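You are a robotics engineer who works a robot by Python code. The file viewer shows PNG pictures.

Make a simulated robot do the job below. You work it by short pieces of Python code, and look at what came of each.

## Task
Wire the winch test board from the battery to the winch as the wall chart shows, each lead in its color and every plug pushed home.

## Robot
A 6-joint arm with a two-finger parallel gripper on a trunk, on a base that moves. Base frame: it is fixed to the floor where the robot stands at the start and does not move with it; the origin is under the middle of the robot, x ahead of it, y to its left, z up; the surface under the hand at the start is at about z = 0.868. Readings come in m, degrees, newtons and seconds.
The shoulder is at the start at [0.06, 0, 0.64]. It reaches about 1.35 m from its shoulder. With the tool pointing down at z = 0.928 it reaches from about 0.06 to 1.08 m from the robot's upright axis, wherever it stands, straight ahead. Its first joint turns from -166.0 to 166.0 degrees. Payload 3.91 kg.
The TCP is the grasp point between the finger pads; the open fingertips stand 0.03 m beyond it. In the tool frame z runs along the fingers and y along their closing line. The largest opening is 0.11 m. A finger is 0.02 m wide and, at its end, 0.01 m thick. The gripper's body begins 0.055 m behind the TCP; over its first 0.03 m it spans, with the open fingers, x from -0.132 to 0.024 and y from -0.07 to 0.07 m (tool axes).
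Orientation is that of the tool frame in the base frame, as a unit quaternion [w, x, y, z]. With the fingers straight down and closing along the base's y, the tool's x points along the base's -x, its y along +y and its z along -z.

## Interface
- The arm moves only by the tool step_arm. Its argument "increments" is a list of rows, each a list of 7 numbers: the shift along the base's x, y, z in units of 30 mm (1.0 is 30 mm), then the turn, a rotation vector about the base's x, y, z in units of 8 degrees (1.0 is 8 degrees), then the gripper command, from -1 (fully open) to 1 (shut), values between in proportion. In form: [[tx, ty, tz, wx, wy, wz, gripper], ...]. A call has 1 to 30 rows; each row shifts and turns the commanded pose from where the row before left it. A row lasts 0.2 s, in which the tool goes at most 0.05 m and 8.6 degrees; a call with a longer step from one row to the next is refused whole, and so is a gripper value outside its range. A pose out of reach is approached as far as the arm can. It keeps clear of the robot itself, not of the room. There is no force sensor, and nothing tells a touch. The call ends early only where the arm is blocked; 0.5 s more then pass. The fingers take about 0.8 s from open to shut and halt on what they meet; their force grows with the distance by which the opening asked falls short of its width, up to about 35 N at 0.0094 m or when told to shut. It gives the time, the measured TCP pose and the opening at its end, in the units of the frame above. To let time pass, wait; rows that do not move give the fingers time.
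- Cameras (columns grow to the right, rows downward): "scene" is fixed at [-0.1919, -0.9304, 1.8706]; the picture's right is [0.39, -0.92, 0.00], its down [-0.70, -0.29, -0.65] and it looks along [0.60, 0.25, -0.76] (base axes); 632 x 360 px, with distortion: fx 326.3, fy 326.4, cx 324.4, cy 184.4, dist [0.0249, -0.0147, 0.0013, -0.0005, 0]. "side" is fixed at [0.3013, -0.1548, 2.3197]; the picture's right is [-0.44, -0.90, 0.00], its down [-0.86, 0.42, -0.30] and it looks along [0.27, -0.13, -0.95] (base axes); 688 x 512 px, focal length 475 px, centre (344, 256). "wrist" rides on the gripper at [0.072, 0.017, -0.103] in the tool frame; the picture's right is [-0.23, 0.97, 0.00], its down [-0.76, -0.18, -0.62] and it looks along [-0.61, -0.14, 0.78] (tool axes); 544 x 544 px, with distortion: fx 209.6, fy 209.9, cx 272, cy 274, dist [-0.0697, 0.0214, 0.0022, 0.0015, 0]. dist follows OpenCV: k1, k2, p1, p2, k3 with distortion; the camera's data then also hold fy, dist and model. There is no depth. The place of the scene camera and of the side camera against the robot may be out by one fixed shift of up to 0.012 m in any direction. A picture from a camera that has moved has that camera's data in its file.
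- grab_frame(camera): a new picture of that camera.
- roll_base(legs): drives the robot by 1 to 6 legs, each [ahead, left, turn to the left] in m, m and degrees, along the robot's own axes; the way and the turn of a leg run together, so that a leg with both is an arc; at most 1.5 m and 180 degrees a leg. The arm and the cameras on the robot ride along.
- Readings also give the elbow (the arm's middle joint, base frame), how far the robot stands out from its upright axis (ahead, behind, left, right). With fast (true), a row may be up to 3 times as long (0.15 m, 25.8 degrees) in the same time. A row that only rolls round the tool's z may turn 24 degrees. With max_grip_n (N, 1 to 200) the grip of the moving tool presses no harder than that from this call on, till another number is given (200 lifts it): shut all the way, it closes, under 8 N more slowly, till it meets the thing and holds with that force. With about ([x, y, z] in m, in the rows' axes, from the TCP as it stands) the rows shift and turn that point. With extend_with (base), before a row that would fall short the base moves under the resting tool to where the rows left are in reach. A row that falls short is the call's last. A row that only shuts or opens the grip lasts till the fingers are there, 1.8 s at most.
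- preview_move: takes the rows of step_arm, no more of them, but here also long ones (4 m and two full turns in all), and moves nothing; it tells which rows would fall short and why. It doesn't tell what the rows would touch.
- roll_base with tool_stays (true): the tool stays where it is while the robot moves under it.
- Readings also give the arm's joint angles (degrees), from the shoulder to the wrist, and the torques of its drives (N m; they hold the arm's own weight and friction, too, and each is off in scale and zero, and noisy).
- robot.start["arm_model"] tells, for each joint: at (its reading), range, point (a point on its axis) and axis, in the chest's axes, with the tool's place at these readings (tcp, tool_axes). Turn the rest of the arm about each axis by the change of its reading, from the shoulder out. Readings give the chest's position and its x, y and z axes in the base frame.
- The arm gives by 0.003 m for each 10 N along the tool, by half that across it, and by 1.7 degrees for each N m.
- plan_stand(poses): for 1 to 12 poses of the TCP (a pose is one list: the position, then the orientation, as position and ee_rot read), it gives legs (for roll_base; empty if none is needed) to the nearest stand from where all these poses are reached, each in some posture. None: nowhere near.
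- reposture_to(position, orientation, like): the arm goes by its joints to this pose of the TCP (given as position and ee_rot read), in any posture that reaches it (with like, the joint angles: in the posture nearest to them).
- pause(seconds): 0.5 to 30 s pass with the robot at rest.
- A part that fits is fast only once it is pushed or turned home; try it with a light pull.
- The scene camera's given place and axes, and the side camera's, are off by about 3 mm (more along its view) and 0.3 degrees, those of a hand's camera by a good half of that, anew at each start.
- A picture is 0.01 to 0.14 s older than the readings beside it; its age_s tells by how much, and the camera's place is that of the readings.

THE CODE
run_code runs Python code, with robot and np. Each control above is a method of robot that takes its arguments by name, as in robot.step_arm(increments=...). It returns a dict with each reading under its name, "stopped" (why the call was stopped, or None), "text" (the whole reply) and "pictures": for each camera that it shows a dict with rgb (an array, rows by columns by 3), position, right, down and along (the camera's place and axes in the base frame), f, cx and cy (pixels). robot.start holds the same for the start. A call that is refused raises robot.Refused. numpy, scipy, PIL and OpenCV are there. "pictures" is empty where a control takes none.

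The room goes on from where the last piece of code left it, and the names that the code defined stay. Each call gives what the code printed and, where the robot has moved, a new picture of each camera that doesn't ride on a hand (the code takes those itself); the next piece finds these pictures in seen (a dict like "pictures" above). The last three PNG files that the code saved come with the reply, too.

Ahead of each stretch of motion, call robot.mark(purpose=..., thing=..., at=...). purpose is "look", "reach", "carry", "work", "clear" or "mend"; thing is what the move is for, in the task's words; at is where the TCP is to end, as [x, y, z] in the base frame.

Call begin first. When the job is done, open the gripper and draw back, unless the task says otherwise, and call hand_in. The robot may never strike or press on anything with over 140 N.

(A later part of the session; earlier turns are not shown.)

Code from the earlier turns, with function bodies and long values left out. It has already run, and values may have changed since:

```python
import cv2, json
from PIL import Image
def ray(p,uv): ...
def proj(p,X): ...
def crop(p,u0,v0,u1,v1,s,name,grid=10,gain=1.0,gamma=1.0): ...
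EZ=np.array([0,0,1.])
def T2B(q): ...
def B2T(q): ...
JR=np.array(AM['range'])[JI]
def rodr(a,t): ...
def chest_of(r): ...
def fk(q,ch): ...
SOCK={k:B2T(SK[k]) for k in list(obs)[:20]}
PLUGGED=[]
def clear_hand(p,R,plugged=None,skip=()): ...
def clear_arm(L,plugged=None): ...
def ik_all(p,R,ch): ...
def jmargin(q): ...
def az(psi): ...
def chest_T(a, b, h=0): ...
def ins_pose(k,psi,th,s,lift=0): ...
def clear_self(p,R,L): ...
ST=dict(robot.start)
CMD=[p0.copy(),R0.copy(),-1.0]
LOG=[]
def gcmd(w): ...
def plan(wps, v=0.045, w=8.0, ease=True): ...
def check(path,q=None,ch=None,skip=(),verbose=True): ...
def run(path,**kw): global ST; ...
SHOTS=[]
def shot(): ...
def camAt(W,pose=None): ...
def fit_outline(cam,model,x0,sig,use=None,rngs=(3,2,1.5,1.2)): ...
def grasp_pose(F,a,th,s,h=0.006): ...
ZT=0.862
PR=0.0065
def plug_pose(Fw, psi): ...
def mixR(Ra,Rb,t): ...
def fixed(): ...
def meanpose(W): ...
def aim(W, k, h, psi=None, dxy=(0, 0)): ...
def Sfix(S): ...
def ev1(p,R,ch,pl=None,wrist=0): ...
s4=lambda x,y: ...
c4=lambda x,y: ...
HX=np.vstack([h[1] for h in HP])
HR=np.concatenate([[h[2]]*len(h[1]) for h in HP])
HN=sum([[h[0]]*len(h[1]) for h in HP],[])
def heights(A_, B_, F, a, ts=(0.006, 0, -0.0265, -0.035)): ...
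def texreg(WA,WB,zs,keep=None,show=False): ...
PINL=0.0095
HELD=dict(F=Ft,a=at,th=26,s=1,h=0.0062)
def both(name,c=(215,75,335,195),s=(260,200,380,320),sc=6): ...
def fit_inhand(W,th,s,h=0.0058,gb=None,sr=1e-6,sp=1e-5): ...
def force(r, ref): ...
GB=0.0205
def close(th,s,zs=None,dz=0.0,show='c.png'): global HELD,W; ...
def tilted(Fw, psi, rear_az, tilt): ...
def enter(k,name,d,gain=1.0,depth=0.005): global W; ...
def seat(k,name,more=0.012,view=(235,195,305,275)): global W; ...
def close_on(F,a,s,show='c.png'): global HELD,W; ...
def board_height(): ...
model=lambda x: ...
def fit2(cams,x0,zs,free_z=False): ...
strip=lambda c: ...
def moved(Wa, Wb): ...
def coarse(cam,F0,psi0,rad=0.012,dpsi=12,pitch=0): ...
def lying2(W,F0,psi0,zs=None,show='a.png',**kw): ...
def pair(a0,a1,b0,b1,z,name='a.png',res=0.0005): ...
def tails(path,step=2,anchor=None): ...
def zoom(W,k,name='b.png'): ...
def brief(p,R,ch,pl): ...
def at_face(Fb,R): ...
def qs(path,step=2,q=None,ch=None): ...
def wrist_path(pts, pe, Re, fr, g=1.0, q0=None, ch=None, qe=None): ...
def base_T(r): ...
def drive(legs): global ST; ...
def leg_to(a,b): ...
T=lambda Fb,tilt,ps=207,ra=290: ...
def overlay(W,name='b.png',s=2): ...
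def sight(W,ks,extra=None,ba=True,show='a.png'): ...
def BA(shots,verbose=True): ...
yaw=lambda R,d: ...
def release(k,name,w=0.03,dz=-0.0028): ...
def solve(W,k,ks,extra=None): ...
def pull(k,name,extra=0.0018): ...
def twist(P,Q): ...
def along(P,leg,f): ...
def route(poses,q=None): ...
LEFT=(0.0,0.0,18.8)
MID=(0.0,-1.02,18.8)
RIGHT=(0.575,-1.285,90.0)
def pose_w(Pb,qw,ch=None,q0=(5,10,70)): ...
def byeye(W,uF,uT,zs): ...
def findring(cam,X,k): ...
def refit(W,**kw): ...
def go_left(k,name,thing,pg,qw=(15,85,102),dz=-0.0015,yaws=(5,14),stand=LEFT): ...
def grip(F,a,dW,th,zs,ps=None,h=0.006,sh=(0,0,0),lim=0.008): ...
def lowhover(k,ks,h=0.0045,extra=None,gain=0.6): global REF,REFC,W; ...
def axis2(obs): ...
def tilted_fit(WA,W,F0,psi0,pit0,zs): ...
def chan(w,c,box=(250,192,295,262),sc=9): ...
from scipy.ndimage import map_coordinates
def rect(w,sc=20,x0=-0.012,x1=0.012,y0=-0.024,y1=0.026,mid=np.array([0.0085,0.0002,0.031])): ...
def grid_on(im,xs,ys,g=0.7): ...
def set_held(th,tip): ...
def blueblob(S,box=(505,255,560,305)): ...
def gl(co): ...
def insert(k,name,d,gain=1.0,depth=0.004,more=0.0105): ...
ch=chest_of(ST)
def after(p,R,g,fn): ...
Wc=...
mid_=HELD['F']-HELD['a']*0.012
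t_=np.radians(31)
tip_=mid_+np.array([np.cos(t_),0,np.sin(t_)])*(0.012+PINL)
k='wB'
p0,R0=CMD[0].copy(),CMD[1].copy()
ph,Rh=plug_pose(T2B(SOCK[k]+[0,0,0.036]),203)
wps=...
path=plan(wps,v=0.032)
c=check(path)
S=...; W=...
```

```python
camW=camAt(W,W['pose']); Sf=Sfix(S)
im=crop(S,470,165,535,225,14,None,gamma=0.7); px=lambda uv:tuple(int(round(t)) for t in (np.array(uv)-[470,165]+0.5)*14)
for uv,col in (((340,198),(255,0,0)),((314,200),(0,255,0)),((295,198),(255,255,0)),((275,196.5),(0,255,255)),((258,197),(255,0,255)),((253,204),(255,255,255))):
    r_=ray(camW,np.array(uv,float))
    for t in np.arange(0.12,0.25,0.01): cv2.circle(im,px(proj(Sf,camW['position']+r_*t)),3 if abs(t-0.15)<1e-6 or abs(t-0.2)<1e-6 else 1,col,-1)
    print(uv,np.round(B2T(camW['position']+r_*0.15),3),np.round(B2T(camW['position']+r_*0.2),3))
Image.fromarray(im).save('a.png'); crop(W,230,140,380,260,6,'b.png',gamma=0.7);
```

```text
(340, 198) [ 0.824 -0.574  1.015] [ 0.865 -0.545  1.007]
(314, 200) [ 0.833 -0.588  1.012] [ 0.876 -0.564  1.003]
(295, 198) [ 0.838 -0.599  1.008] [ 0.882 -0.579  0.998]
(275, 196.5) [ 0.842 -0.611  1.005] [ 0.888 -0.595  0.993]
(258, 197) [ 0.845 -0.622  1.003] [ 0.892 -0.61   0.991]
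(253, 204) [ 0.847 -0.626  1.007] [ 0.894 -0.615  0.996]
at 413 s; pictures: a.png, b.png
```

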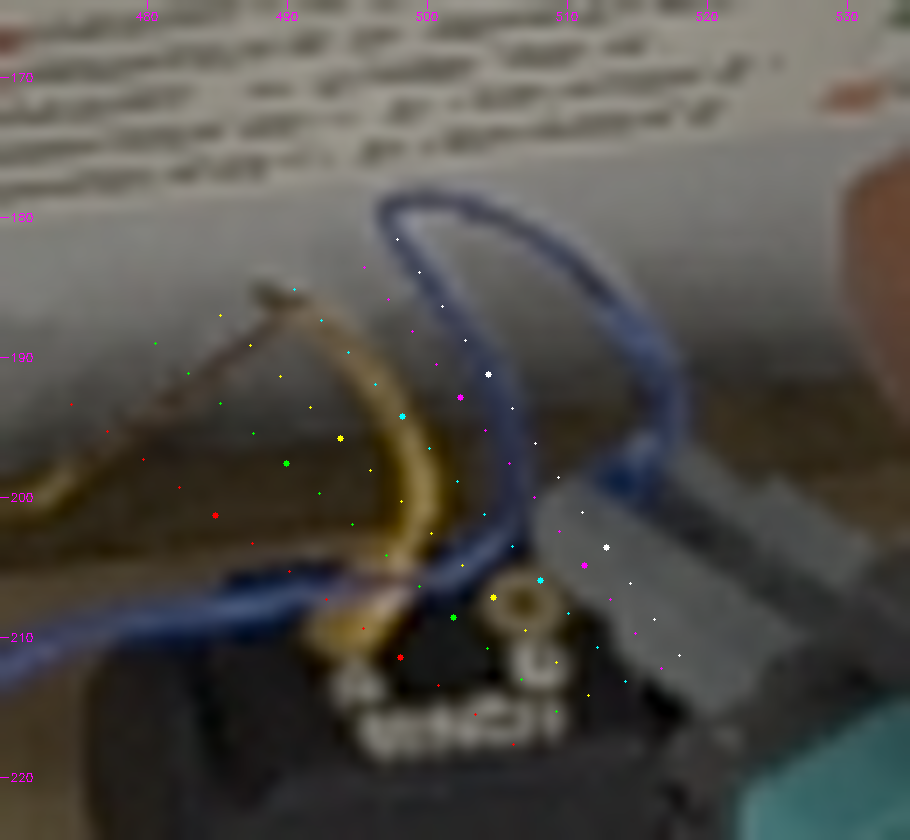

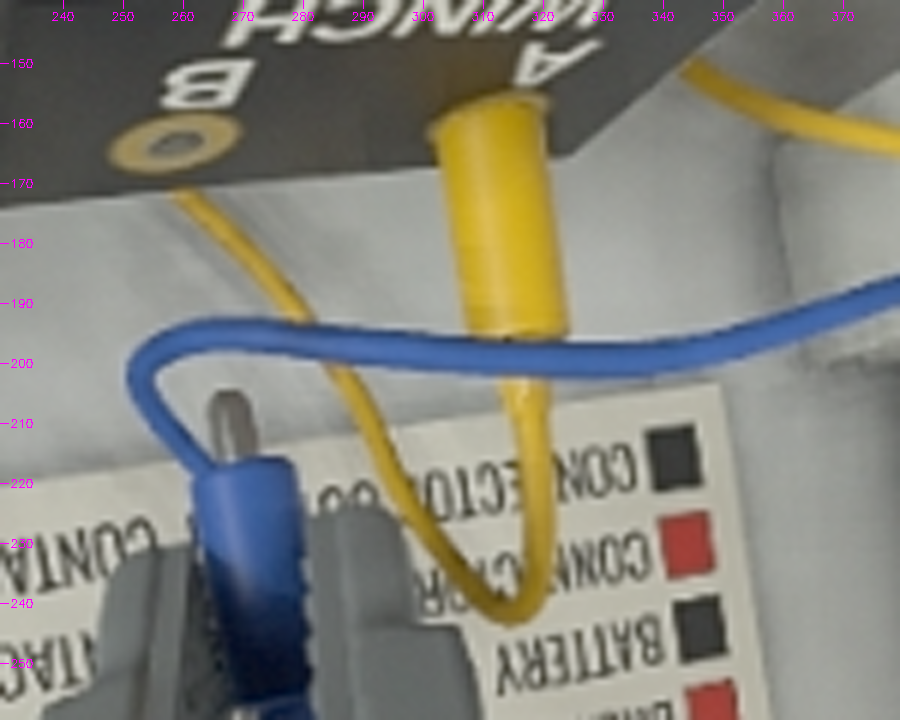

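```python
pt,Rt=aim(W,k,PINL+0.0045); u_=az(215); dW=W['pose'][0]-W['cmd'][0]
path=plan([(pt+u_*0.014+[0,0,0.014],Rt,1.),(pt+u_*0.014+[0,0,0.002],Rt,1.),(pt+u_*0.004,Rt,1.),(pt,Rt,1.)],v=0.01)+[(pt,Rt,1.)]; c=check(path)
run(path); REF=dict(ST); REFC=CMD[0].copy()
W=shot(); W['pose']=(0.5*(meanpose(W)[0]+CMD[0]+dW),meanpose(W)[1]); d=solve(W,k,['wB']); zoom(W,k)
S,C=fixed(); Image.fromarray(np.hstack([crop(W,220,160,370,260,5,None,gamma=0.7),crop(S,470,170,535,220,10,None,gamma=0.7)])).save('a.png')
```

```text
n=7 hand 46 fing/wbox@5 arm 97 wrist/card@1 self 41 jm 37 dq 1 min|j6| 57 q [  8.  -3. 109. -63.  57.  90.]
t=414.3 TCP(bench) [ 0.8248 -0.6271  1.024 ] err mm [-1.  -0.5  1.5] deg [ 0.04 -0.12  0.11] open 0.0118 q [  7.9  -3.6 109.3 -63.2  56.6  89.7] stopped None
wB [-0.1  0.1] r 6.9 e 0.13 f 0.44; 
rms 0.61 mount [ 0.6 -1.4  1.2] [ 0.17 -0.14 -0.05] scale 0.0021
shot 144 d [0.3 0.1 0.8] [ 0.   -0.01  0.  ] {'wB': (0.0, 0.0)}
NO RINGS
in hand: ahead 20.1 side -0.0 range -0.0 pitch 0.0 rms 0.62
pin tip - socket (mm) [-0.3 -0.1  3.5] toward hand 0.3 sideways 0.0 axis [0.  0.3]
sigma [1.3 0.4 0.5] pose-cmd [-0.7  0.2  1.5]
at 414 s; pictures: scene, side, c.png, b.png, a.png
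```

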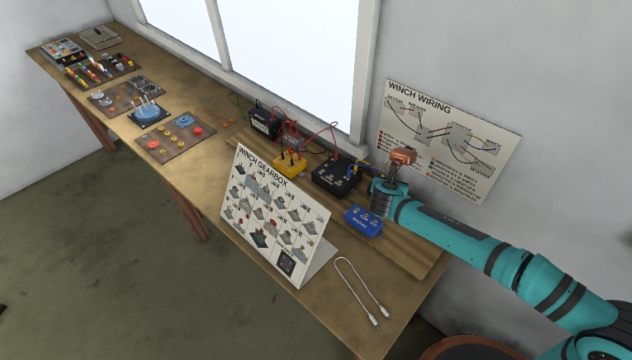

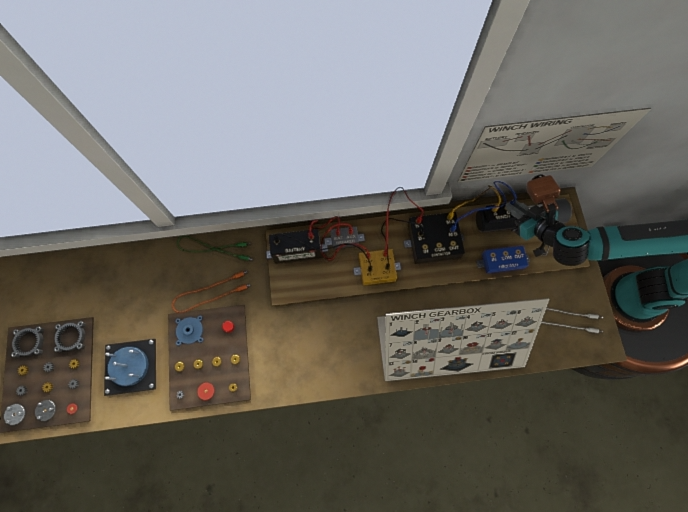

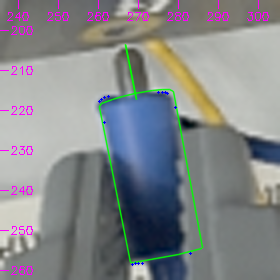

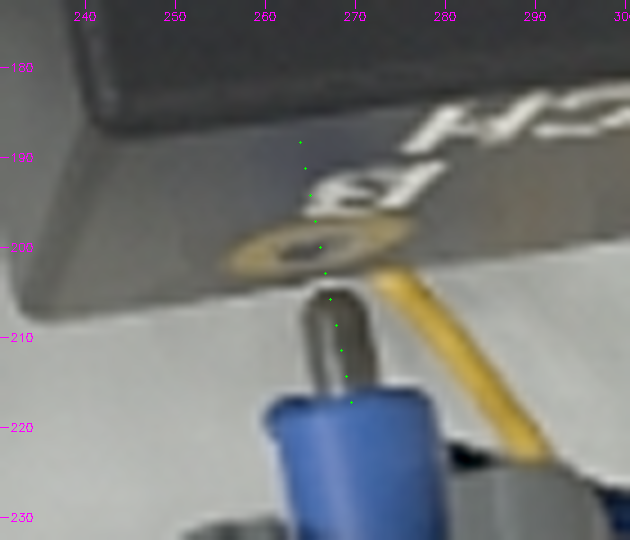

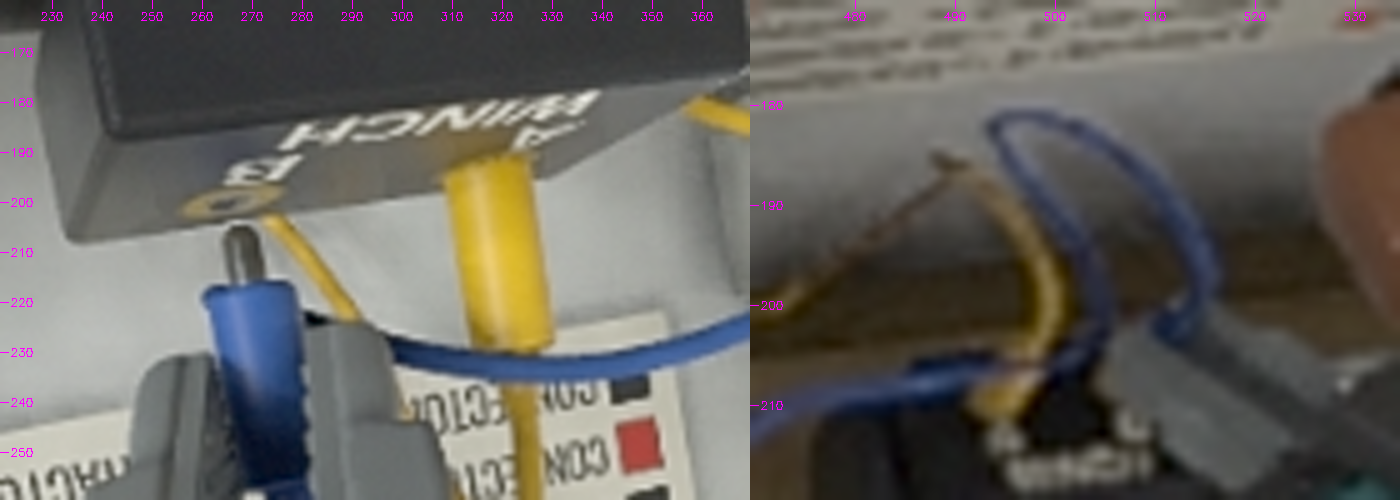

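```python
d=d+np.array([-0.0001,0.0004,0]); print(insert(k,'blue plug in winch B',d,depth=0.004,more=0.011))
```

```text
t=415.1 TCP(bench) [ 0.8242 -0.6263  1.0191] err mm [-1.9  0.6  4.1] deg [ 0.22 -0.32  0.16] open 0.0118 q [  7.9  -3.6 109.9 -63.8  56.2  90.5] stopped None
force [6.8 2.3]
in hand: ahead 19.4 side 0.3 range 0.0 pitch 0.0 rms 0.29
t=416.0 TCP(bench) [ 0.8252 -0.6269  1.0115] err mm [-1.   0.   7.5] deg [ 0.63 -0.72  0.43] open 0.0118 q [  7.9  -3.5 110.8 -64.9  55.6  92. ] stopped None
press force [14.8  8.5] hand sank 7.6 mm
in hand: ahead 19.9 side 0.4 range 0.0 pitch -0.0 rms 0.38
t=416.9 TCP(bench) [ 0.8249 -0.6267  1.0102] err mm [-1.3  0.2 -1.6] deg [-0.31  0.36  0.15] open 0.0118 q [  8.   -3.3 110.1 -63.1  56.2  90.3] stopped None
pull force [-4.9 -6.9] hand rose -1.3 mm
True
at 417 s; pictures: scene, side, a.png, b.png
```

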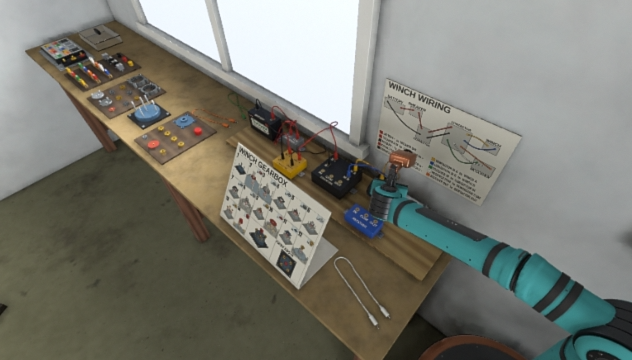

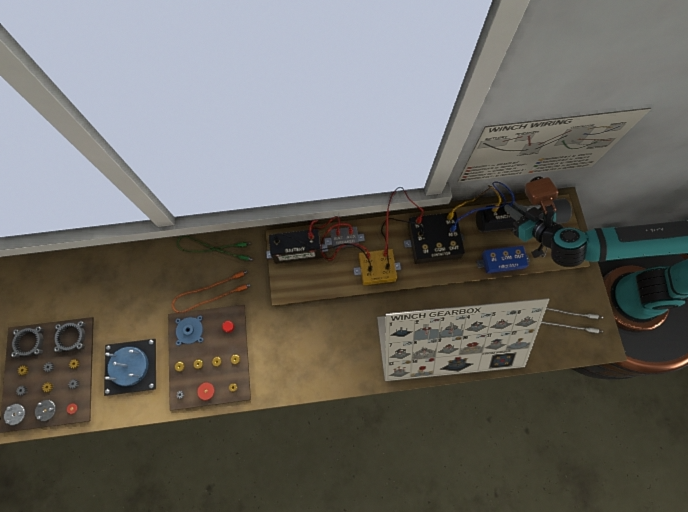

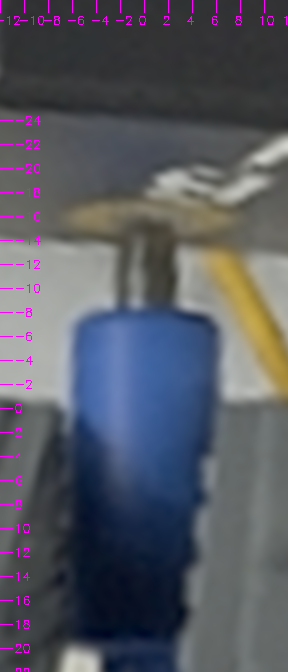

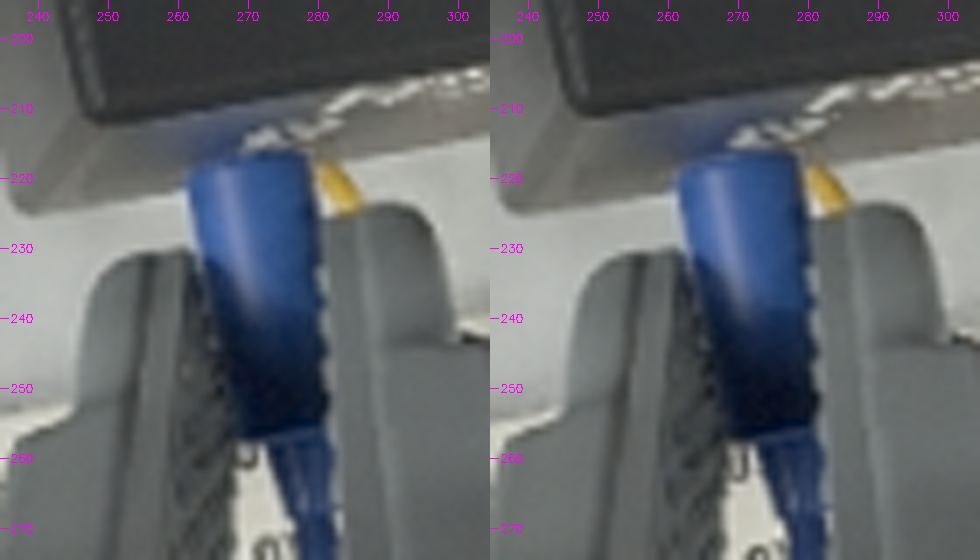

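```python
S,C=pair(0.62,0.97,0.10,0.48,ZT+PR,res=0.0005)
Image.fromarray(np.hstack([crop(S,165,220,275,320,7,None,gamma=0.6),crop(C,185,70,275,170,7,None,gamma=0.6)])).save('b.png')
```

```text
at 417 s; pictures: a.png, b.png
```

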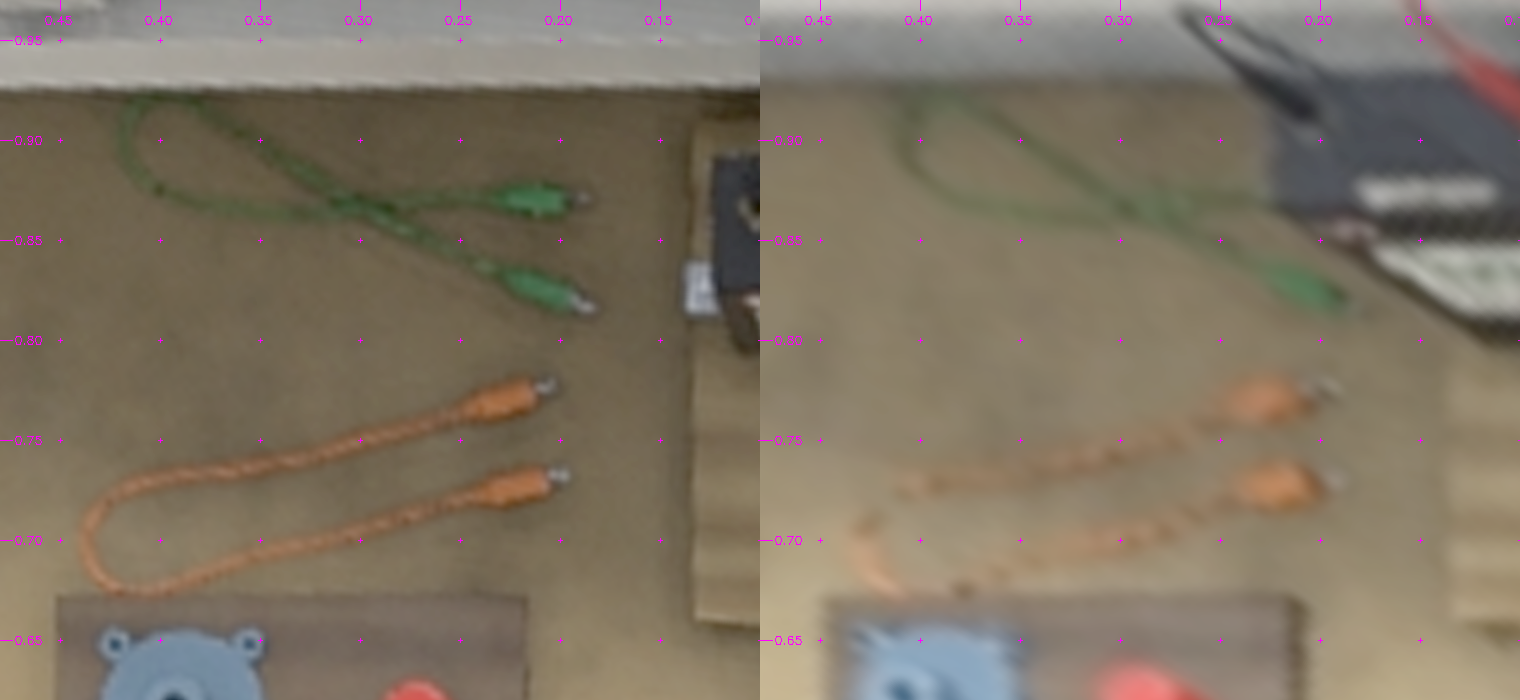

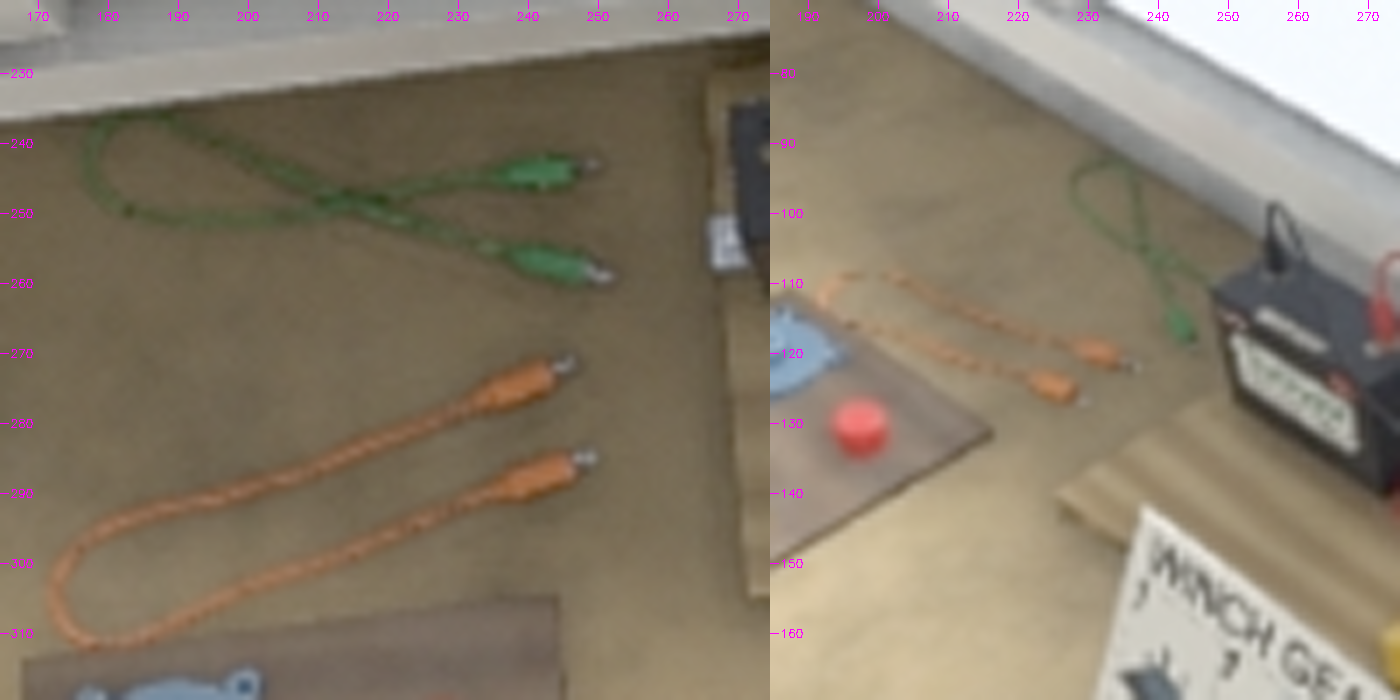

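```python
for nm in dict.fromkeys(HN):
    i_=[i for i,n_ in enumerate(HN) if n_==nm]; print(nm,np.round((HX[i_]-HR[i_,None]).min(0),3),np.round((HX[i_]+HR[i_,None]).max(0),3),np.unique(HR[i_]))
Fg=np.array([0.821,0.194,ZT+PR]); cen=Fg-B2T(az(247.5))*GB; print(cen)
chL=chest_T(LEFT[0],LEFT[1],LEFT[2]-18.8)
def gpose(cen,ps,th,roll=0,h=0.006):
    a_=az(ps); p_,R_=grasp_pose(T2B(cen)+a_*GB,a_,th,1,h); Q=rodr(a_,np.radians(roll)); return T2B(cen)+Q@(p_-T2B(cen)),Q@R_
for ps in (255,262,268,274):
    for th in (24,28):
        s_=''
        for roll in (0,6):
            for sh in (0,-0.012):
                p_,R_=gpose(cen+[sh,0,0],ps,th,roll); h_=min(clear_hand(p_+[0,0,z_],R_) for z_ in (0,0.02,0.04,0.07,0.1)); h0=clear_hand(p_,R_); s_+=' | r%d s%d: %.0f %s (low %.0f)'%(roll,sh*1e3,h_[0]*1e3,h_[1],h0[0]*1e3)
        print(ps,th,s_)
print(B2T(-gpose(cen,268,28,6)[1][:,2]))
```

```text
housing [-0.132 -0.054 -0.128] [-0.079  0.035 -0.053] [0.]
body [-0.024 -0.06  -0.12 ] [ 0.024  0.06  -0.055] [0.]
cam [ 0.033 -0.005 -0.142] [ 0.095  0.035 -0.094] [0.017]
brk [-0.115 -0.02  -0.16 ] [-0.02  0.02 -0.11] [0.02]
fing [-0.01  -0.028 -0.05 ] [ 0.01   0.028 -0.02 ] [0.]
[0.8288 0.2129 0.8685]
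255 24  | r0 s0: -23 housing/sill (low -21) | r0 s-12: -19 housing/sill (low -14) | r6 s0: -20 housing/sill (low -16) | r6 s-12: -12 housing/sill (low -10)
255 28  | r0 s0: -23 housing/sill (low -15) | r0 s-12: -19 housing/sill (low -11) | r6 s0: -23 housing/sill (low -13) | r6 s-12: -13 housing/sill (low -6)
262 24  | r0 s0: -12 housing/sill (low -10) | r0 s-12: -0 housing/sill (low -0) | r6 s0: -7 housing/sill (low -2) | r6 s-12: 5 housing/sill (low 9)
262 28  | r0 s0: -13 housing/sill (low -8) | r0 s-12: -1 housing/sill (low 2) | r6 s0: -8 housing/sill (low -1) | r6 s-12: 4 housing/sill (low 8)
268 24  | r0 s0: 2 body/sill (low 2) | r0 s-12: 14 body/sill (low 14) | r6 s0: 8 housing/sill (low 12) | r6 s-12: 20 housing/sill (low 23)
268 28  | r0 s0: 2 body/sill (low 2) | r0 s-12: 14 body/sill (low 14) | r6 s0: 7 housing/sill (low 12) | r6 s-12: 13 housing/table (low 13)
274 24  | r0 s0: 6 body/sill (low 6) | r0 s-12: 18 body/sill (low 18) | r6 s0: 15 body/sill (low 15) | r6 s-12: 23 housing/table (low 23)
274 28  | r0 s0: 6 body/sill (low 6) | r0 s-12: 17 housing/table (low 17) | r6 s0: 13 housing/table (low 13) | r6 s-12: 13 housing/table (low 13)
[-0.0759  0.4724  0.8781]
at 417 s; pictures: none, as the robot has not moved
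```

```python
def cl(p,R,ch,pl=None):
    h=clear_hand(p,R,pl); qq=[q for q in ik_all(p,R,ch) if q[4]>0]
    if not qq: return h[0],-1,-1,None,h[1],''
    q=max(qq,key=jmargin); L=fk(q,ch)[2]; a_=clear_arm(L,pl); return h[0],a_[0],clear_self(p,R,L),q,h[1],a_[1]
pl=PLUGGED+['wB']
for (A,B) in ((0.60,-0.62),(0.59,-0.65),(0.61,-0.66),(0.58,-0.68),(0.60,-0.84),(0.58,-0.82)):
    for th in (22,25):
        s_=''
        for ps in (220,230,240,250,260,270):
            p_,R_=grasp_pose(T2B([A,B,ZT+PR]),az(ps),th,1); r_=cl(p_,R_,ch,pl+['kIN' if B>-0.7 else 'rIN']); s_+=' | %d: %3.0f %3.0f %3.0f'%(ps,r_[0]*1e3,r_[1]*1e3,r_[2]*1e3)
        print(A,B,th,s_)
for k_,pl2 in (('kIN',[]),('rIN',['kIN']),('kCOM',['kIN','rIN']),('rCOM',['kIN','rIN','kCOM']),('kOUT',['kIN','rIN','kCOM','rCOM']),('rOUT',['kIN','rIN','kCOM','rCOM'])):
    for th in (22,27):
        s_=''
        for ps in (195,205,215,225,235,245,255):
            p_,R_=ins_pose(k_,ps,th,1); r_=cl(p_,R_,ch,pl+pl2); r2=cl(p_+[0,0,0.036],R_,ch,pl+pl2); s_+=' | %d: %3.0f %3.0f'%(ps,min(r_[0],r2[0])*1e3,min(r_[1],r2[1])*1e3)
        print(k_,th,s_)
```

```text
0.6 -0.62 22  | 220:  -5  75  29 | 230:   0  77  24 | 240:   8  64  20 | 250:  13  50  16 | 260:   7  34  14 | 270:  -2  14  12
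0.6 -0.62 25  | 220:  -5  72  27 | 230:  -5  73  22 | 240:   9  68  18 | 250:  12  52  14 | 260:   3  35  11 | 270:  -1  15   9
0.59 -0.65 22  | 220: -11  77  30 | 230:  -7  74  25 | 240:  -5  59  21 | 250:   0  44  17 | 260:  15  25  15 | 270:  -1   5  13
0.59 -0.65 25  | 220: -14  73  28 | 230: -14  76  23 | 240:  -5  63  19 | 250:  -2  47  15 | 260:  12  27  12 | 270:   0   7  10
0.61 -0.66 22  | 220:  -7  74  29 | 230:  -7  75  24 | 240:  -7  78  20 | 250:   0  63  17 | 260:   2  45  14 | 270:  12  25  13
0.61 -0.66 25  | 220: -14  71  27 | 230: -14  72  22 | 240: -11  74  18 | 250:  -5  65  15 | 260:   3  47  12 | 270:   9  26  10
0.58 -0.68 22  | 220: -15  80  31 | 230: -15  69  26 | 240: -15  52  22 | 250:  -5  35  18 | 260:   5  16  15 | 270:  -3  -3  14
0.58 -0.68 25  | 220: -16  76  29 | 230: -16  74  24 | 240: -16  58  20 | 250:  -5  39  16 | 260:   5  19  13 | 270:  -1  -1  11
0.6 -0.84 22  | 220:  16 102  29 | 230:  11 109  25 | 240:   9 111  21 | 250:  10 109  18 | 260:   8  97  16 | 270:  21  89  15
0.6 -0.84 25  | 220:  12  93  27 | 230:   7 103  23 | 240:   3 107  19 | 250:   4 105  16 | 260:  -0  90  14 | 270:  14  81  13
0.58 -0.82 22  | 220:  10 110  30 | 230:   6 112  26 | 240:   8  98  22 | 250:   6  83  19 | 260:  15  71  17 | 270:  32  65  15
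0.58 -0.82 25  | 220:   5 107  28 | 230:  -0 105  24 | 240:   0  96  20 | 250:  -0  79  17 | 260:  12  64  15 | 270:  24  56  13
kIN 22  | 195:  25 -10 | 205:  25   0 | 215:  25   7 | 225:  25  24 | 235:  25  56 | 245:  14  48 | 255:  -0  40
kIN 27  | 195:  28  -7 | 205:  27   3 | 215:  27  18 | 225:  27  34 | 235:  27  56 | 245:  14  57 | 255:   1  48
rIN 22  | 195:  24 -19 | 205:  24  -0 | 215:  24  35 | 225:  24  62 | 235:  24  52 | 245:  19  49 | 255:  13  51
rIN 27  | 195:  27 -22 | 205:  27  -3 | 215:  27  31 | 225:  27  65 | 235:  27  61 | 245:  27  57 | 255:  26  59
kCOM 22  | 195:  25 -10 | 205:  25  -6 | 215:  25  -1 | 225:  25  34 | 235:  11  32 | 245:  -3  16 | 255: -10  11
kCOM 27  | 195:  28  -7 | 205:  27   1 | 215:  27  13 | 225:  27  34 | 235:  18  41 | 245:   9  28 | 255:  -5  24
rCOM 22  | 195:  24   2 | 205:  24  38 | 215:  24  73 | 225:  24  70 | 235:  24  68 | 245:  19  70 | 255:  13  73
rCOM 27  | 195:  27  -0 | 205:  27  34 | 215:  27  68 | 225:  27  75 | 235:  27  74 | 245:  27  75 | 255:  26  77
kOUT 22  | 195:  27 -18 | 205:  23  -9 | 215:   6  23 | 225:   9  35 | 235:   1  20 | 245:  -3  11 | 255: -14  10
kOUT 27  | 195:  29 -15 | 205:  23  -2 | 215:  11  23 | 225:  14  41 | 235:  12  28 | 245:   6  20 | 255:  -8  22
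rOUT 22  | 195:  25  39 | 205:  25  75 | 215:  25  88 | 225:  25  83 | 235:  25  78 | 245:  19  76 | 255:  13  73
rOUT 27  | 195:  28  38 | 205:  28  73 | 215:  28  93 | 225:  28  93 | 235:  27  89 | 245:  28  87 | 255:  26  77
at 417 s; pictures: none, as the robot has not moved
```

```python
for st in (LEFT,(0,0.1,18.8),(0,-0.1,18.8),(0,0.2,18.8)):
    chL=chest_T(st[0],st[1],st[2]-18.8)
    for th in (26,):
        p_,R_=gpose(cen+[-0.011,0,0],272,th); print(st,th,ev1(p_,R_,chL))
print(base_T(ST),LEFT,MID,RIGHT)
```

```text
(0.0, 0.0, 18.8) 26 hand=17 body/sill | q=[ -2  22  82 -24  85 -67] arm=43 wrist/sill self=30
(0, 0.1, 18.8) 26 hand=17 body/sill | q=[  5  19  86 -26  81 -72] arm=43 wrist/sill self=35
(0, -0.1, 18.8) 26 hand=17 body/sill | q=[ -9  27  76 -23  90 -62] arm=44 wrist/sill self=25
(0, 0.2, 18.8) 26 hand=17 body/sill | q=[ 12  18  89 -27  77 -78] arm=43 wrist/sill self=35
(np.float64(0.604774937030687), np.float64(-1.3017511726668538), 91.5) (0.0, 0.0, 18.8) (0.0, -1.02, 18.8) (0.575, -1.285, 90.0)
at 417 s; pictures: none, as the robot has not moved
```

```python
print(JR)
pg,Rg=gpose(cen+[-0.011,0,0],272,26)
def go_left2(k,name,thing,pg,qw,dz=-0.0015,yaws=(3,8),stand=LEFT,go=True,up=(0,-0.02,0.055),back=0.035):
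    g=gcmd(0.03); p0,R0=CMD[0]+[0,0,dz],CMD[1].copy(); pt,Rt,qt=pose_w([0.66,-0.58,1.27],list(qw)); R1=yaw(R0,yaws[0]); R2=yaw(R0,yaws[1])
    p2=p0-R0[:,2]*back+T2B(list(up)); pm=(p2+pt)/2+T2B([0.0,0.0,0.015])
    wps=[(p0-R0[:,2]*0.024,R1,g),(p2,R2,g),(pm,mixR(R2,Rt,0.4),g),(pt,Rt,gcmd(0.04))]
    path=plan(wps); c=check(path); legs,m=route([MID,stand],c['q'])
    if not go: qs(path,2); return
    if not(c['arm']>0.025 and c['hand']>0.015 and m>0.05 and c['self']>0.008): return False
    release(k,name,w=0.028,dz=dz); robot.mark(purpose='reach',thing=thing,at=[float(v) for v in pg])
    path=plan(wps); run(path[:2]); Wo=shot(); run(path[2:])
    u=proj(camAt(Wo,meanpose(Wo)),T2B(SOCK[k])).astype(int); crop(Wo,max(u[0]-70,0),max(u[1]-35,0),u[0]+90,u[1]+65,6,'a.png',gamma=0.7)
    both('c.png',c=(290,120,430,260),s=(400,165,560,305),sc=5)
    r=drive(legs); return r['stopped'] is None
print(go_left2('wB','blue plug in winch B','green lead, first plug',pg,(-30,80,20),dz=-0.002,back=0.045))
```

```text
[[-164.  164.]
 [ -84.  118.]
 [   2.  147.]
 [-164.  164.]
 [-115.  115.]
 [-172.  172.]]
n=10 hand 52 fing/wbox@0 arm 104 wrist/card@0 self 28 jm 35 dq 10 min|j6| 55 q [ -2.   2.  72. -30.  80.  20.]
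drive: hand 118 housing/frame arm 195 upper/table legs 70 tcp a [0.66 0.73] end [0.708 0.162 1.271]
t=417.4 TCP(bench) [ 0.8259 -0.6268  1.0119] err mm [-0.2  0.2  2.1] deg [-0.1   0.1   0.21] open 0.0274 q [  8.1  -3.3 110.2 -63.4  56.1  90.5] stopped None
t=418.6 TCP(bench) [ 0.7954 -0.6544  1.054 ] err mm [-2.1 -1.1 -2.4] deg [-0.   -0.23  0.12] open 0.0298 q [  6.   -8.4 110.8 -61.1  55.1  84.1] stopped None
t=421.1 TCP(bench) [ 0.6582 -0.5765  1.271 ] err mm [-1.8  3.5  1. ] deg [-0.13  0.07  0.32] open 0.0407 q [ -2.3   1.5  72.  -29.8  80.1  19.6] stopped None
t=430.0 TCP(bench) [0.7373 0.1523 1.2726] err mm [1.1 1.8 1.9] deg [0.06 0.12 0.22] open 0.0407 q [ -2.3   1.5  72.  -29.8  80.1  19.7] stopped None
base (bench) [ 0.027 -0.005 18.8  ]
True
at 430 s; pictures: scene, side, a.png, c.png
```

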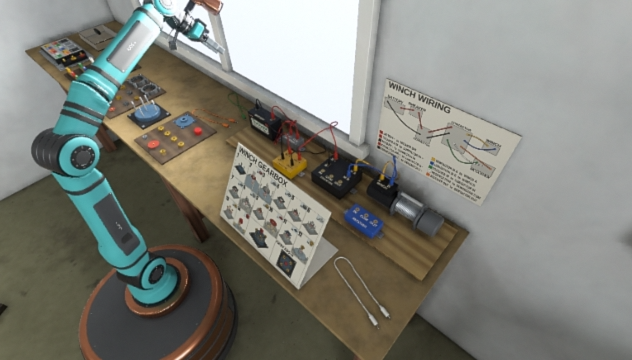

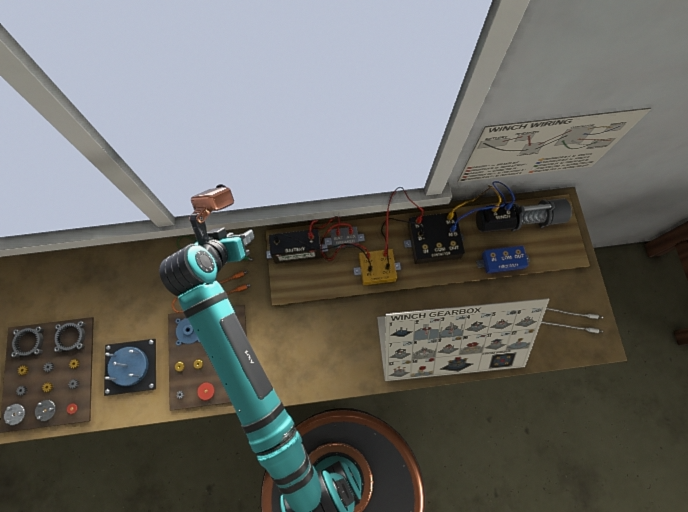

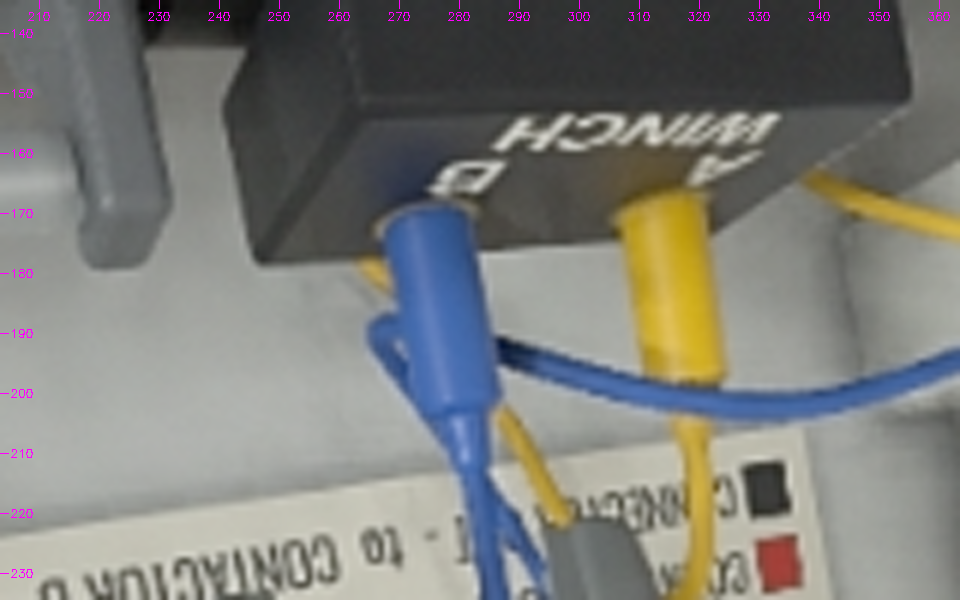

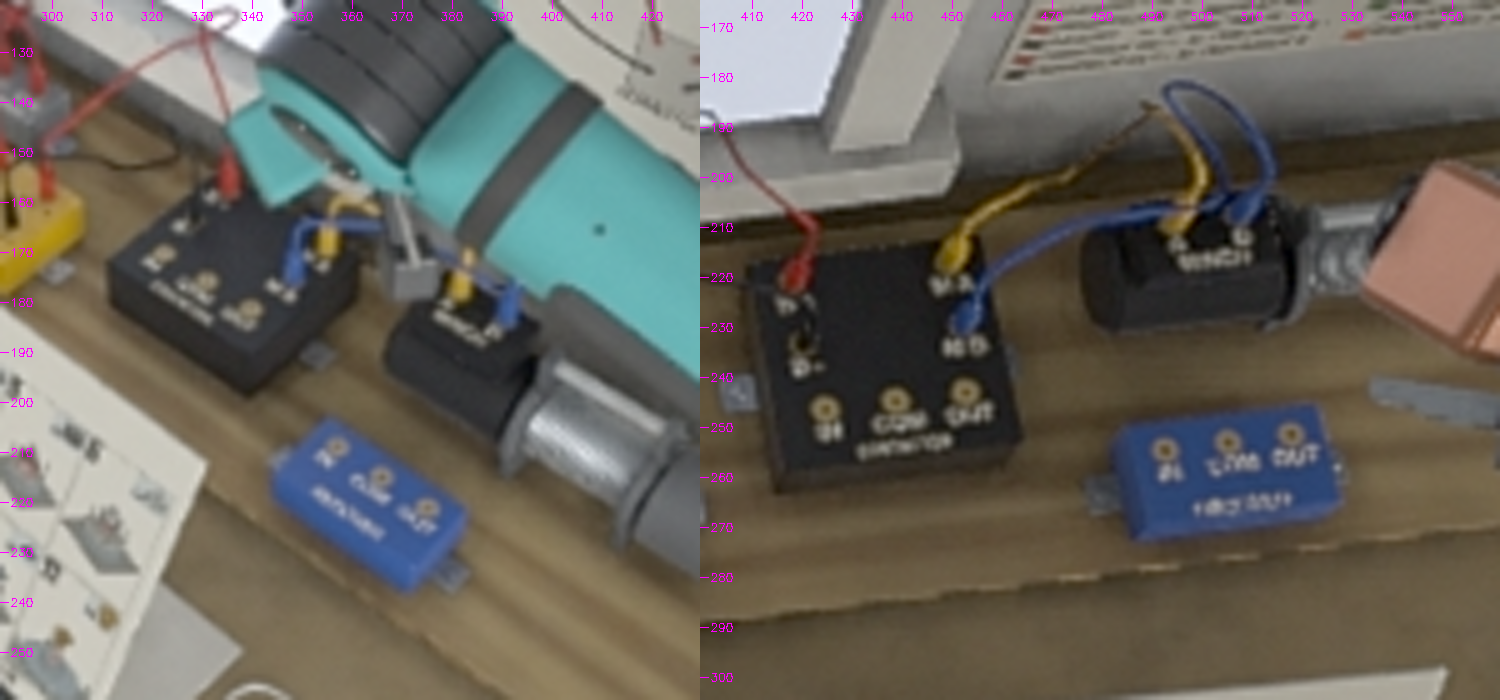

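```python
ch=chest_of(ST); g=gcmd(0.048)
pg,Rg=gpose(cen+[-0.011,0,0],272,26); ph=pg+T2B([-0.006,0,0.034])
wp=wrist_path([T2B([0.765,0.185,1.16]),T2B([0.79,0.213,1.03]),T2B([0.803,0.222,0.97])],ph,Rg,[.42,.88,1.0],g=g)
path=plan(wp,w=9); c=check(path); qs(path,2)
if c['hand']>0.018 and c['arm']>0.03:
    run(path); W=shot(); F,a,dW=lying2(W,T2B(Fg),247.5); Image.fromarray(W['rgb']).save('b.png')
```

```text
n=14 hand 23 body/sill@13 arm 61 wrist/sill@13 self 21 jm 27 dq 8 min|j6| 80 q [ -4.  19.  83. -24.  88. -66.]
0 True [0.74  0.155 1.259] [ -2.   2.  73. -29.  80.  16.] self 27 hand 120 housing/wall arm 172 upper/table
2 True [0.752 0.169 1.215] [ -3.   4.  75. -28.  81.   1.] self 23 hand 92 housing/wall arm 164 upper/table
4 True [0.763 0.182 1.17 ] [ -3.   6.  76. -27.  83. -13.] self 21 hand 73 housing/wall arm 155 upper/table
6 True [0.772 0.194 1.125] [ -4.   8.  78. -26.  84. -28.] self 21 hand 66 housing/wall arm 146 upper/table
8 True [0.78  0.203 1.08 ] [ -4.  10.  79. -25.  86. -43.] self 22 hand 72 housing/wall arm 136 upper/table
10 True [0.791 0.214 1.026] [ -4.  13.  81. -25.  87. -57.] self 26 hand 50 housing/sill arm 123 wrist/wall
12 True [0.808 0.222 0.947] [ -4.  18.  83. -24.  88. -66.] self 29 hand 28 body/sill arm 77 wrist/sill
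13 True [0.812 0.222 0.928] [ -4.  19.  83. -24.  88. -66.] self 29 hand 23 body/sill arm 61 wrist/sill
t=433.4 TCP(bench) [0.8127 0.2216 0.928 ] err mm [ 1.2 -0.1  0.2] deg [-0.17  0.33  0.27] open 0.0479 q [ -4.   18.9  83.4 -24.3  87.7 -66.4] stopped None
face [0.8206 0.1941 0.8685] psi 247.3 rms 0.51 | by size dz -5.7 | pose-cmd [0.8 0.1 0. ]
at 433 s; pictures: scene, side, a.png, b.png
```

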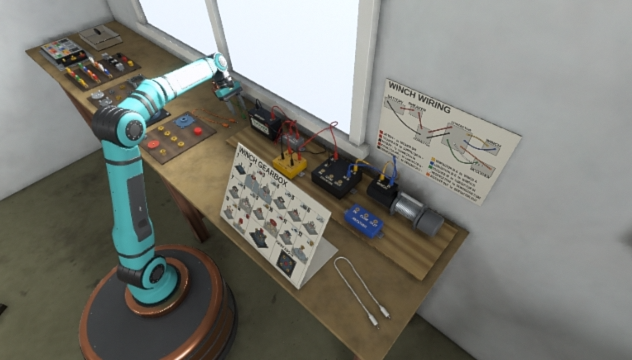

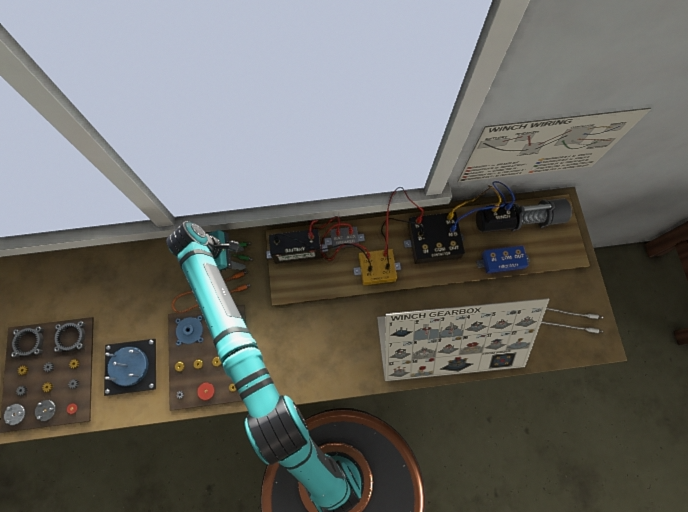

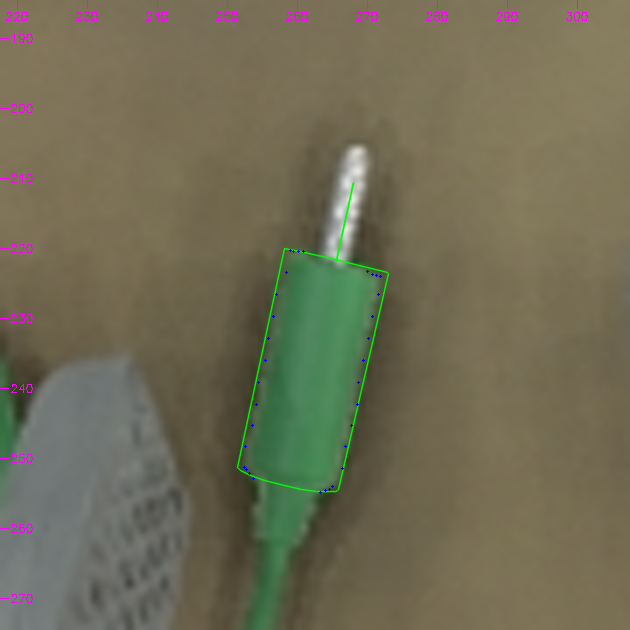

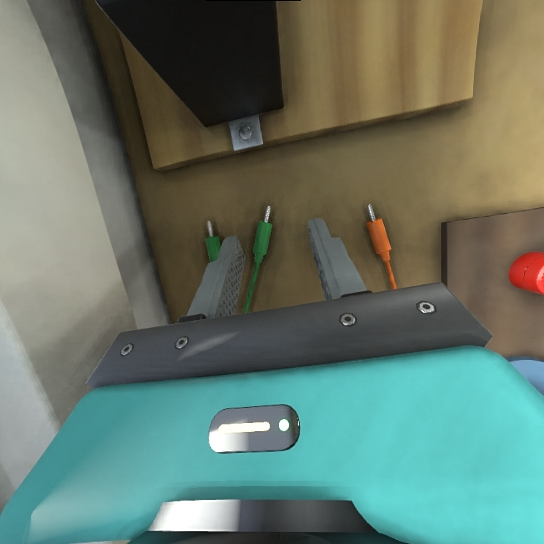

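```python
def dims(W,F0,ps0,zs=ZT):
    cam=camAt(W,meanpose(W))
    model=lambda x:(np.array([x[0],x[1],zs+x[3]]),az(x[2]),x[3],x[4])
    x,tg,rms=fit_outline(cam,model,[F0[0],F0[1],ps0,0.0062,0.0275],[0.01,0.01,20,0.003,0.005]); F_,a_,r_,l_=model(x)
    print('face',np.round(B2T(F_),4),'psi %.1f r %.2f l %.2f rms %.2f'%(x[2],r_*1e3,l_*1e3,rms))
    s_=np.cross(EZ,a_); T_,S_=np.meshgrid(np.arange(0.02,-0.046,-0.0001),np.arange(0.012,-0.012,-0.0001),indexing='ij')
    uv=proj(cam,(F_+T_[...,None]*a_+S_[...,None]*s_).reshape(-1,3)).reshape(T_.shape+(2,))
    im=np.stack([map_coordinates(W['rgb'][...,c].astype(float),[uv[...,1],uv[...,0]],order=3) for c in range(3)],-1); im=(255*np.clip(im/255,0,1)**0.7).astype(np.uint8).copy()
    im=cv2.resize(im,None,fx=1.5,fy=1.5)
    for t in range(-44,20,2): cv2.line(im,(0,(20-t)*15),(10,(20-t)*15),(255,0,255),1); cv2.putText(im,str(t),(12,(20-t)*15+4),0,0.4,(255,0,255),1)
    for t in range(-10,11,2): cv2.line(im,((12-t)*15,0),((12-t)*15,10),(255,0,255),1); cv2.putText(im,str(t),((12-t)*15-6,22),0,0.4,(255,0,255),1)
    return F_,a_,im
Wb=SHOTS[133]; print(Wb['open'],B2T(Wb['cmd'][0]))
o1=dims(Wb,T2B([0.4118,-0.763,0.8685]),164.5); o2=dims(W,F,247.3)
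F3,ps3=coarse(camAt(W,meanpose(W)),T2B([0.774,0.213,ZT+PR]),283,rad=0.005); o3=dims(W,F3,ps3)
Image.fromarray(np.hstack([o1[2],o2[2],o3[2]])).save('a.png')
```

```text
0.0293 [ 0.4379 -0.7691  0.9258]
face [ 0.4119 -0.763   0.8686] psi 164.2 r 6.61 l 26.25 rms 0.24
face [0.8207 0.1943 0.8681] psi 247.4 r 6.06 l 27.35 rms 0.26
face [0.7691 0.2151 0.8696] psi 287.9 r 7.63 l 26.94 rms 0.19
at 433 s; pictures: a.png
```

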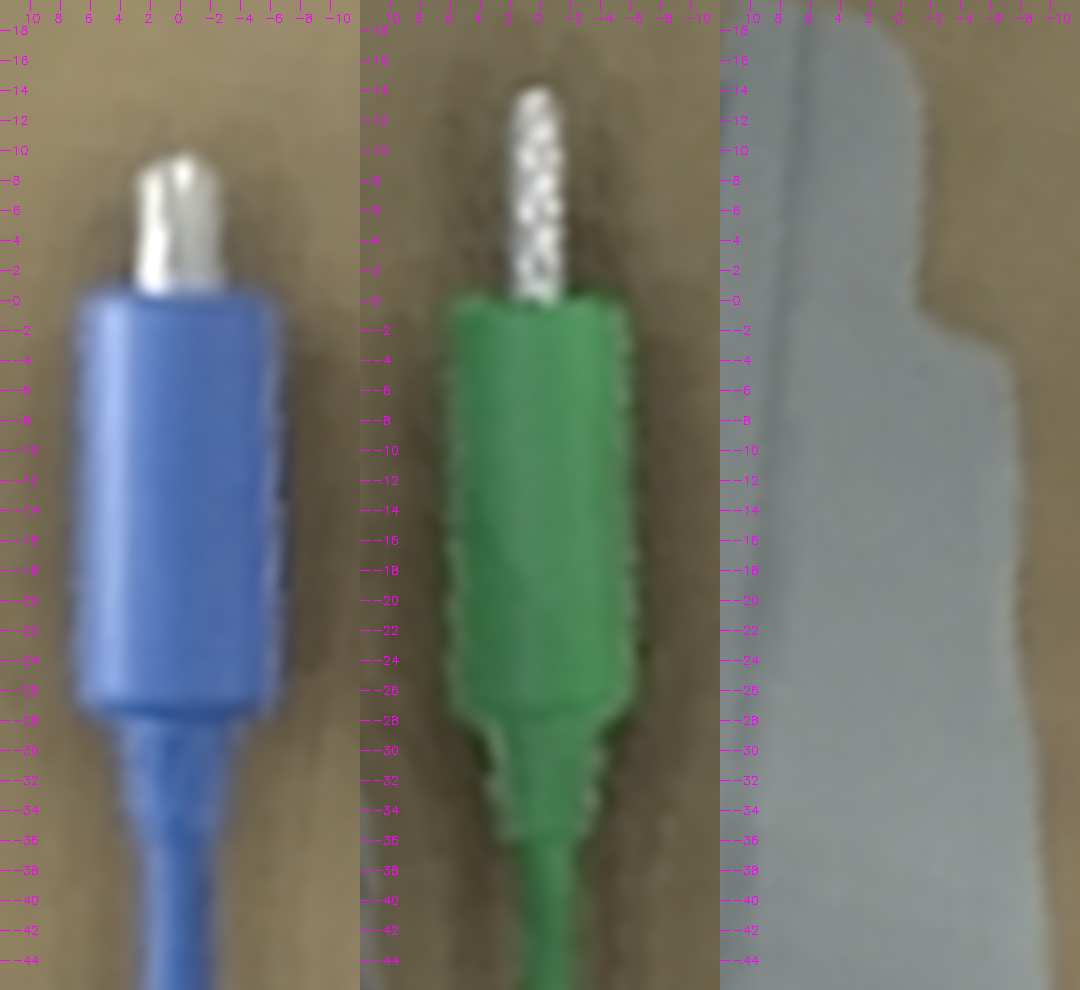

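```python
PR=0.006; PINL=0.014
cen=np.array([0.8175,0.2122,ZT+PR]); pg,Rg=gpose(cen,271,26,h=0.0058); pg=pg-dW*[1,1,0.6]
path=plan([(pg+[0,0,0.014],Rg,CMD[2]),(pg,Rg,CMD[2])],v=0.018); c=check(path)
if c['hand']>0.012:
    run(path+[(pg,Rg,gcmd(0.032)),(pg,Rg,gcmd(0.02))]); close(26,1,ZT); Wc=W
    Image.fromarray(np.hstack([grid_on(*rect(W,y0=-0.028,y1=0.026,sc=10)[:3])[:540],W['rgb'][:540]])).save('a.png')
```

```text
n=2 hand 17 body/sill@1 arm 43 wrist/sill@1 self 29 jm 28 dq 1 min|j6| 85 q [ -4.  20.  85. -24.  85. -64.]
t=435.1 TCP(bench) [0.8185 0.2238 0.8941] err mm [1.9 3.  0.6] deg [-0.08  0.19  0.23] open 0.0202 q [ -3.9  20.1  85.  -24.1  85.2 -64.3] stopped None
t=435.8 TCP(bench) [0.8182 0.2235 0.8932] err mm [ 1.6  2.7 -0.3] deg [-0.01  0.28  0.21] open 0.0104 q [ -3.9  20.2  84.9 -24.1  85.4 -64.4] stopped None
corner above surface 0.7 mm
in hand: ahead 19.6 side -0.0 range -0.0 pitch 0.0 rms 0.12
at 436 s; pictures: scene, side, c.png, a.png
```

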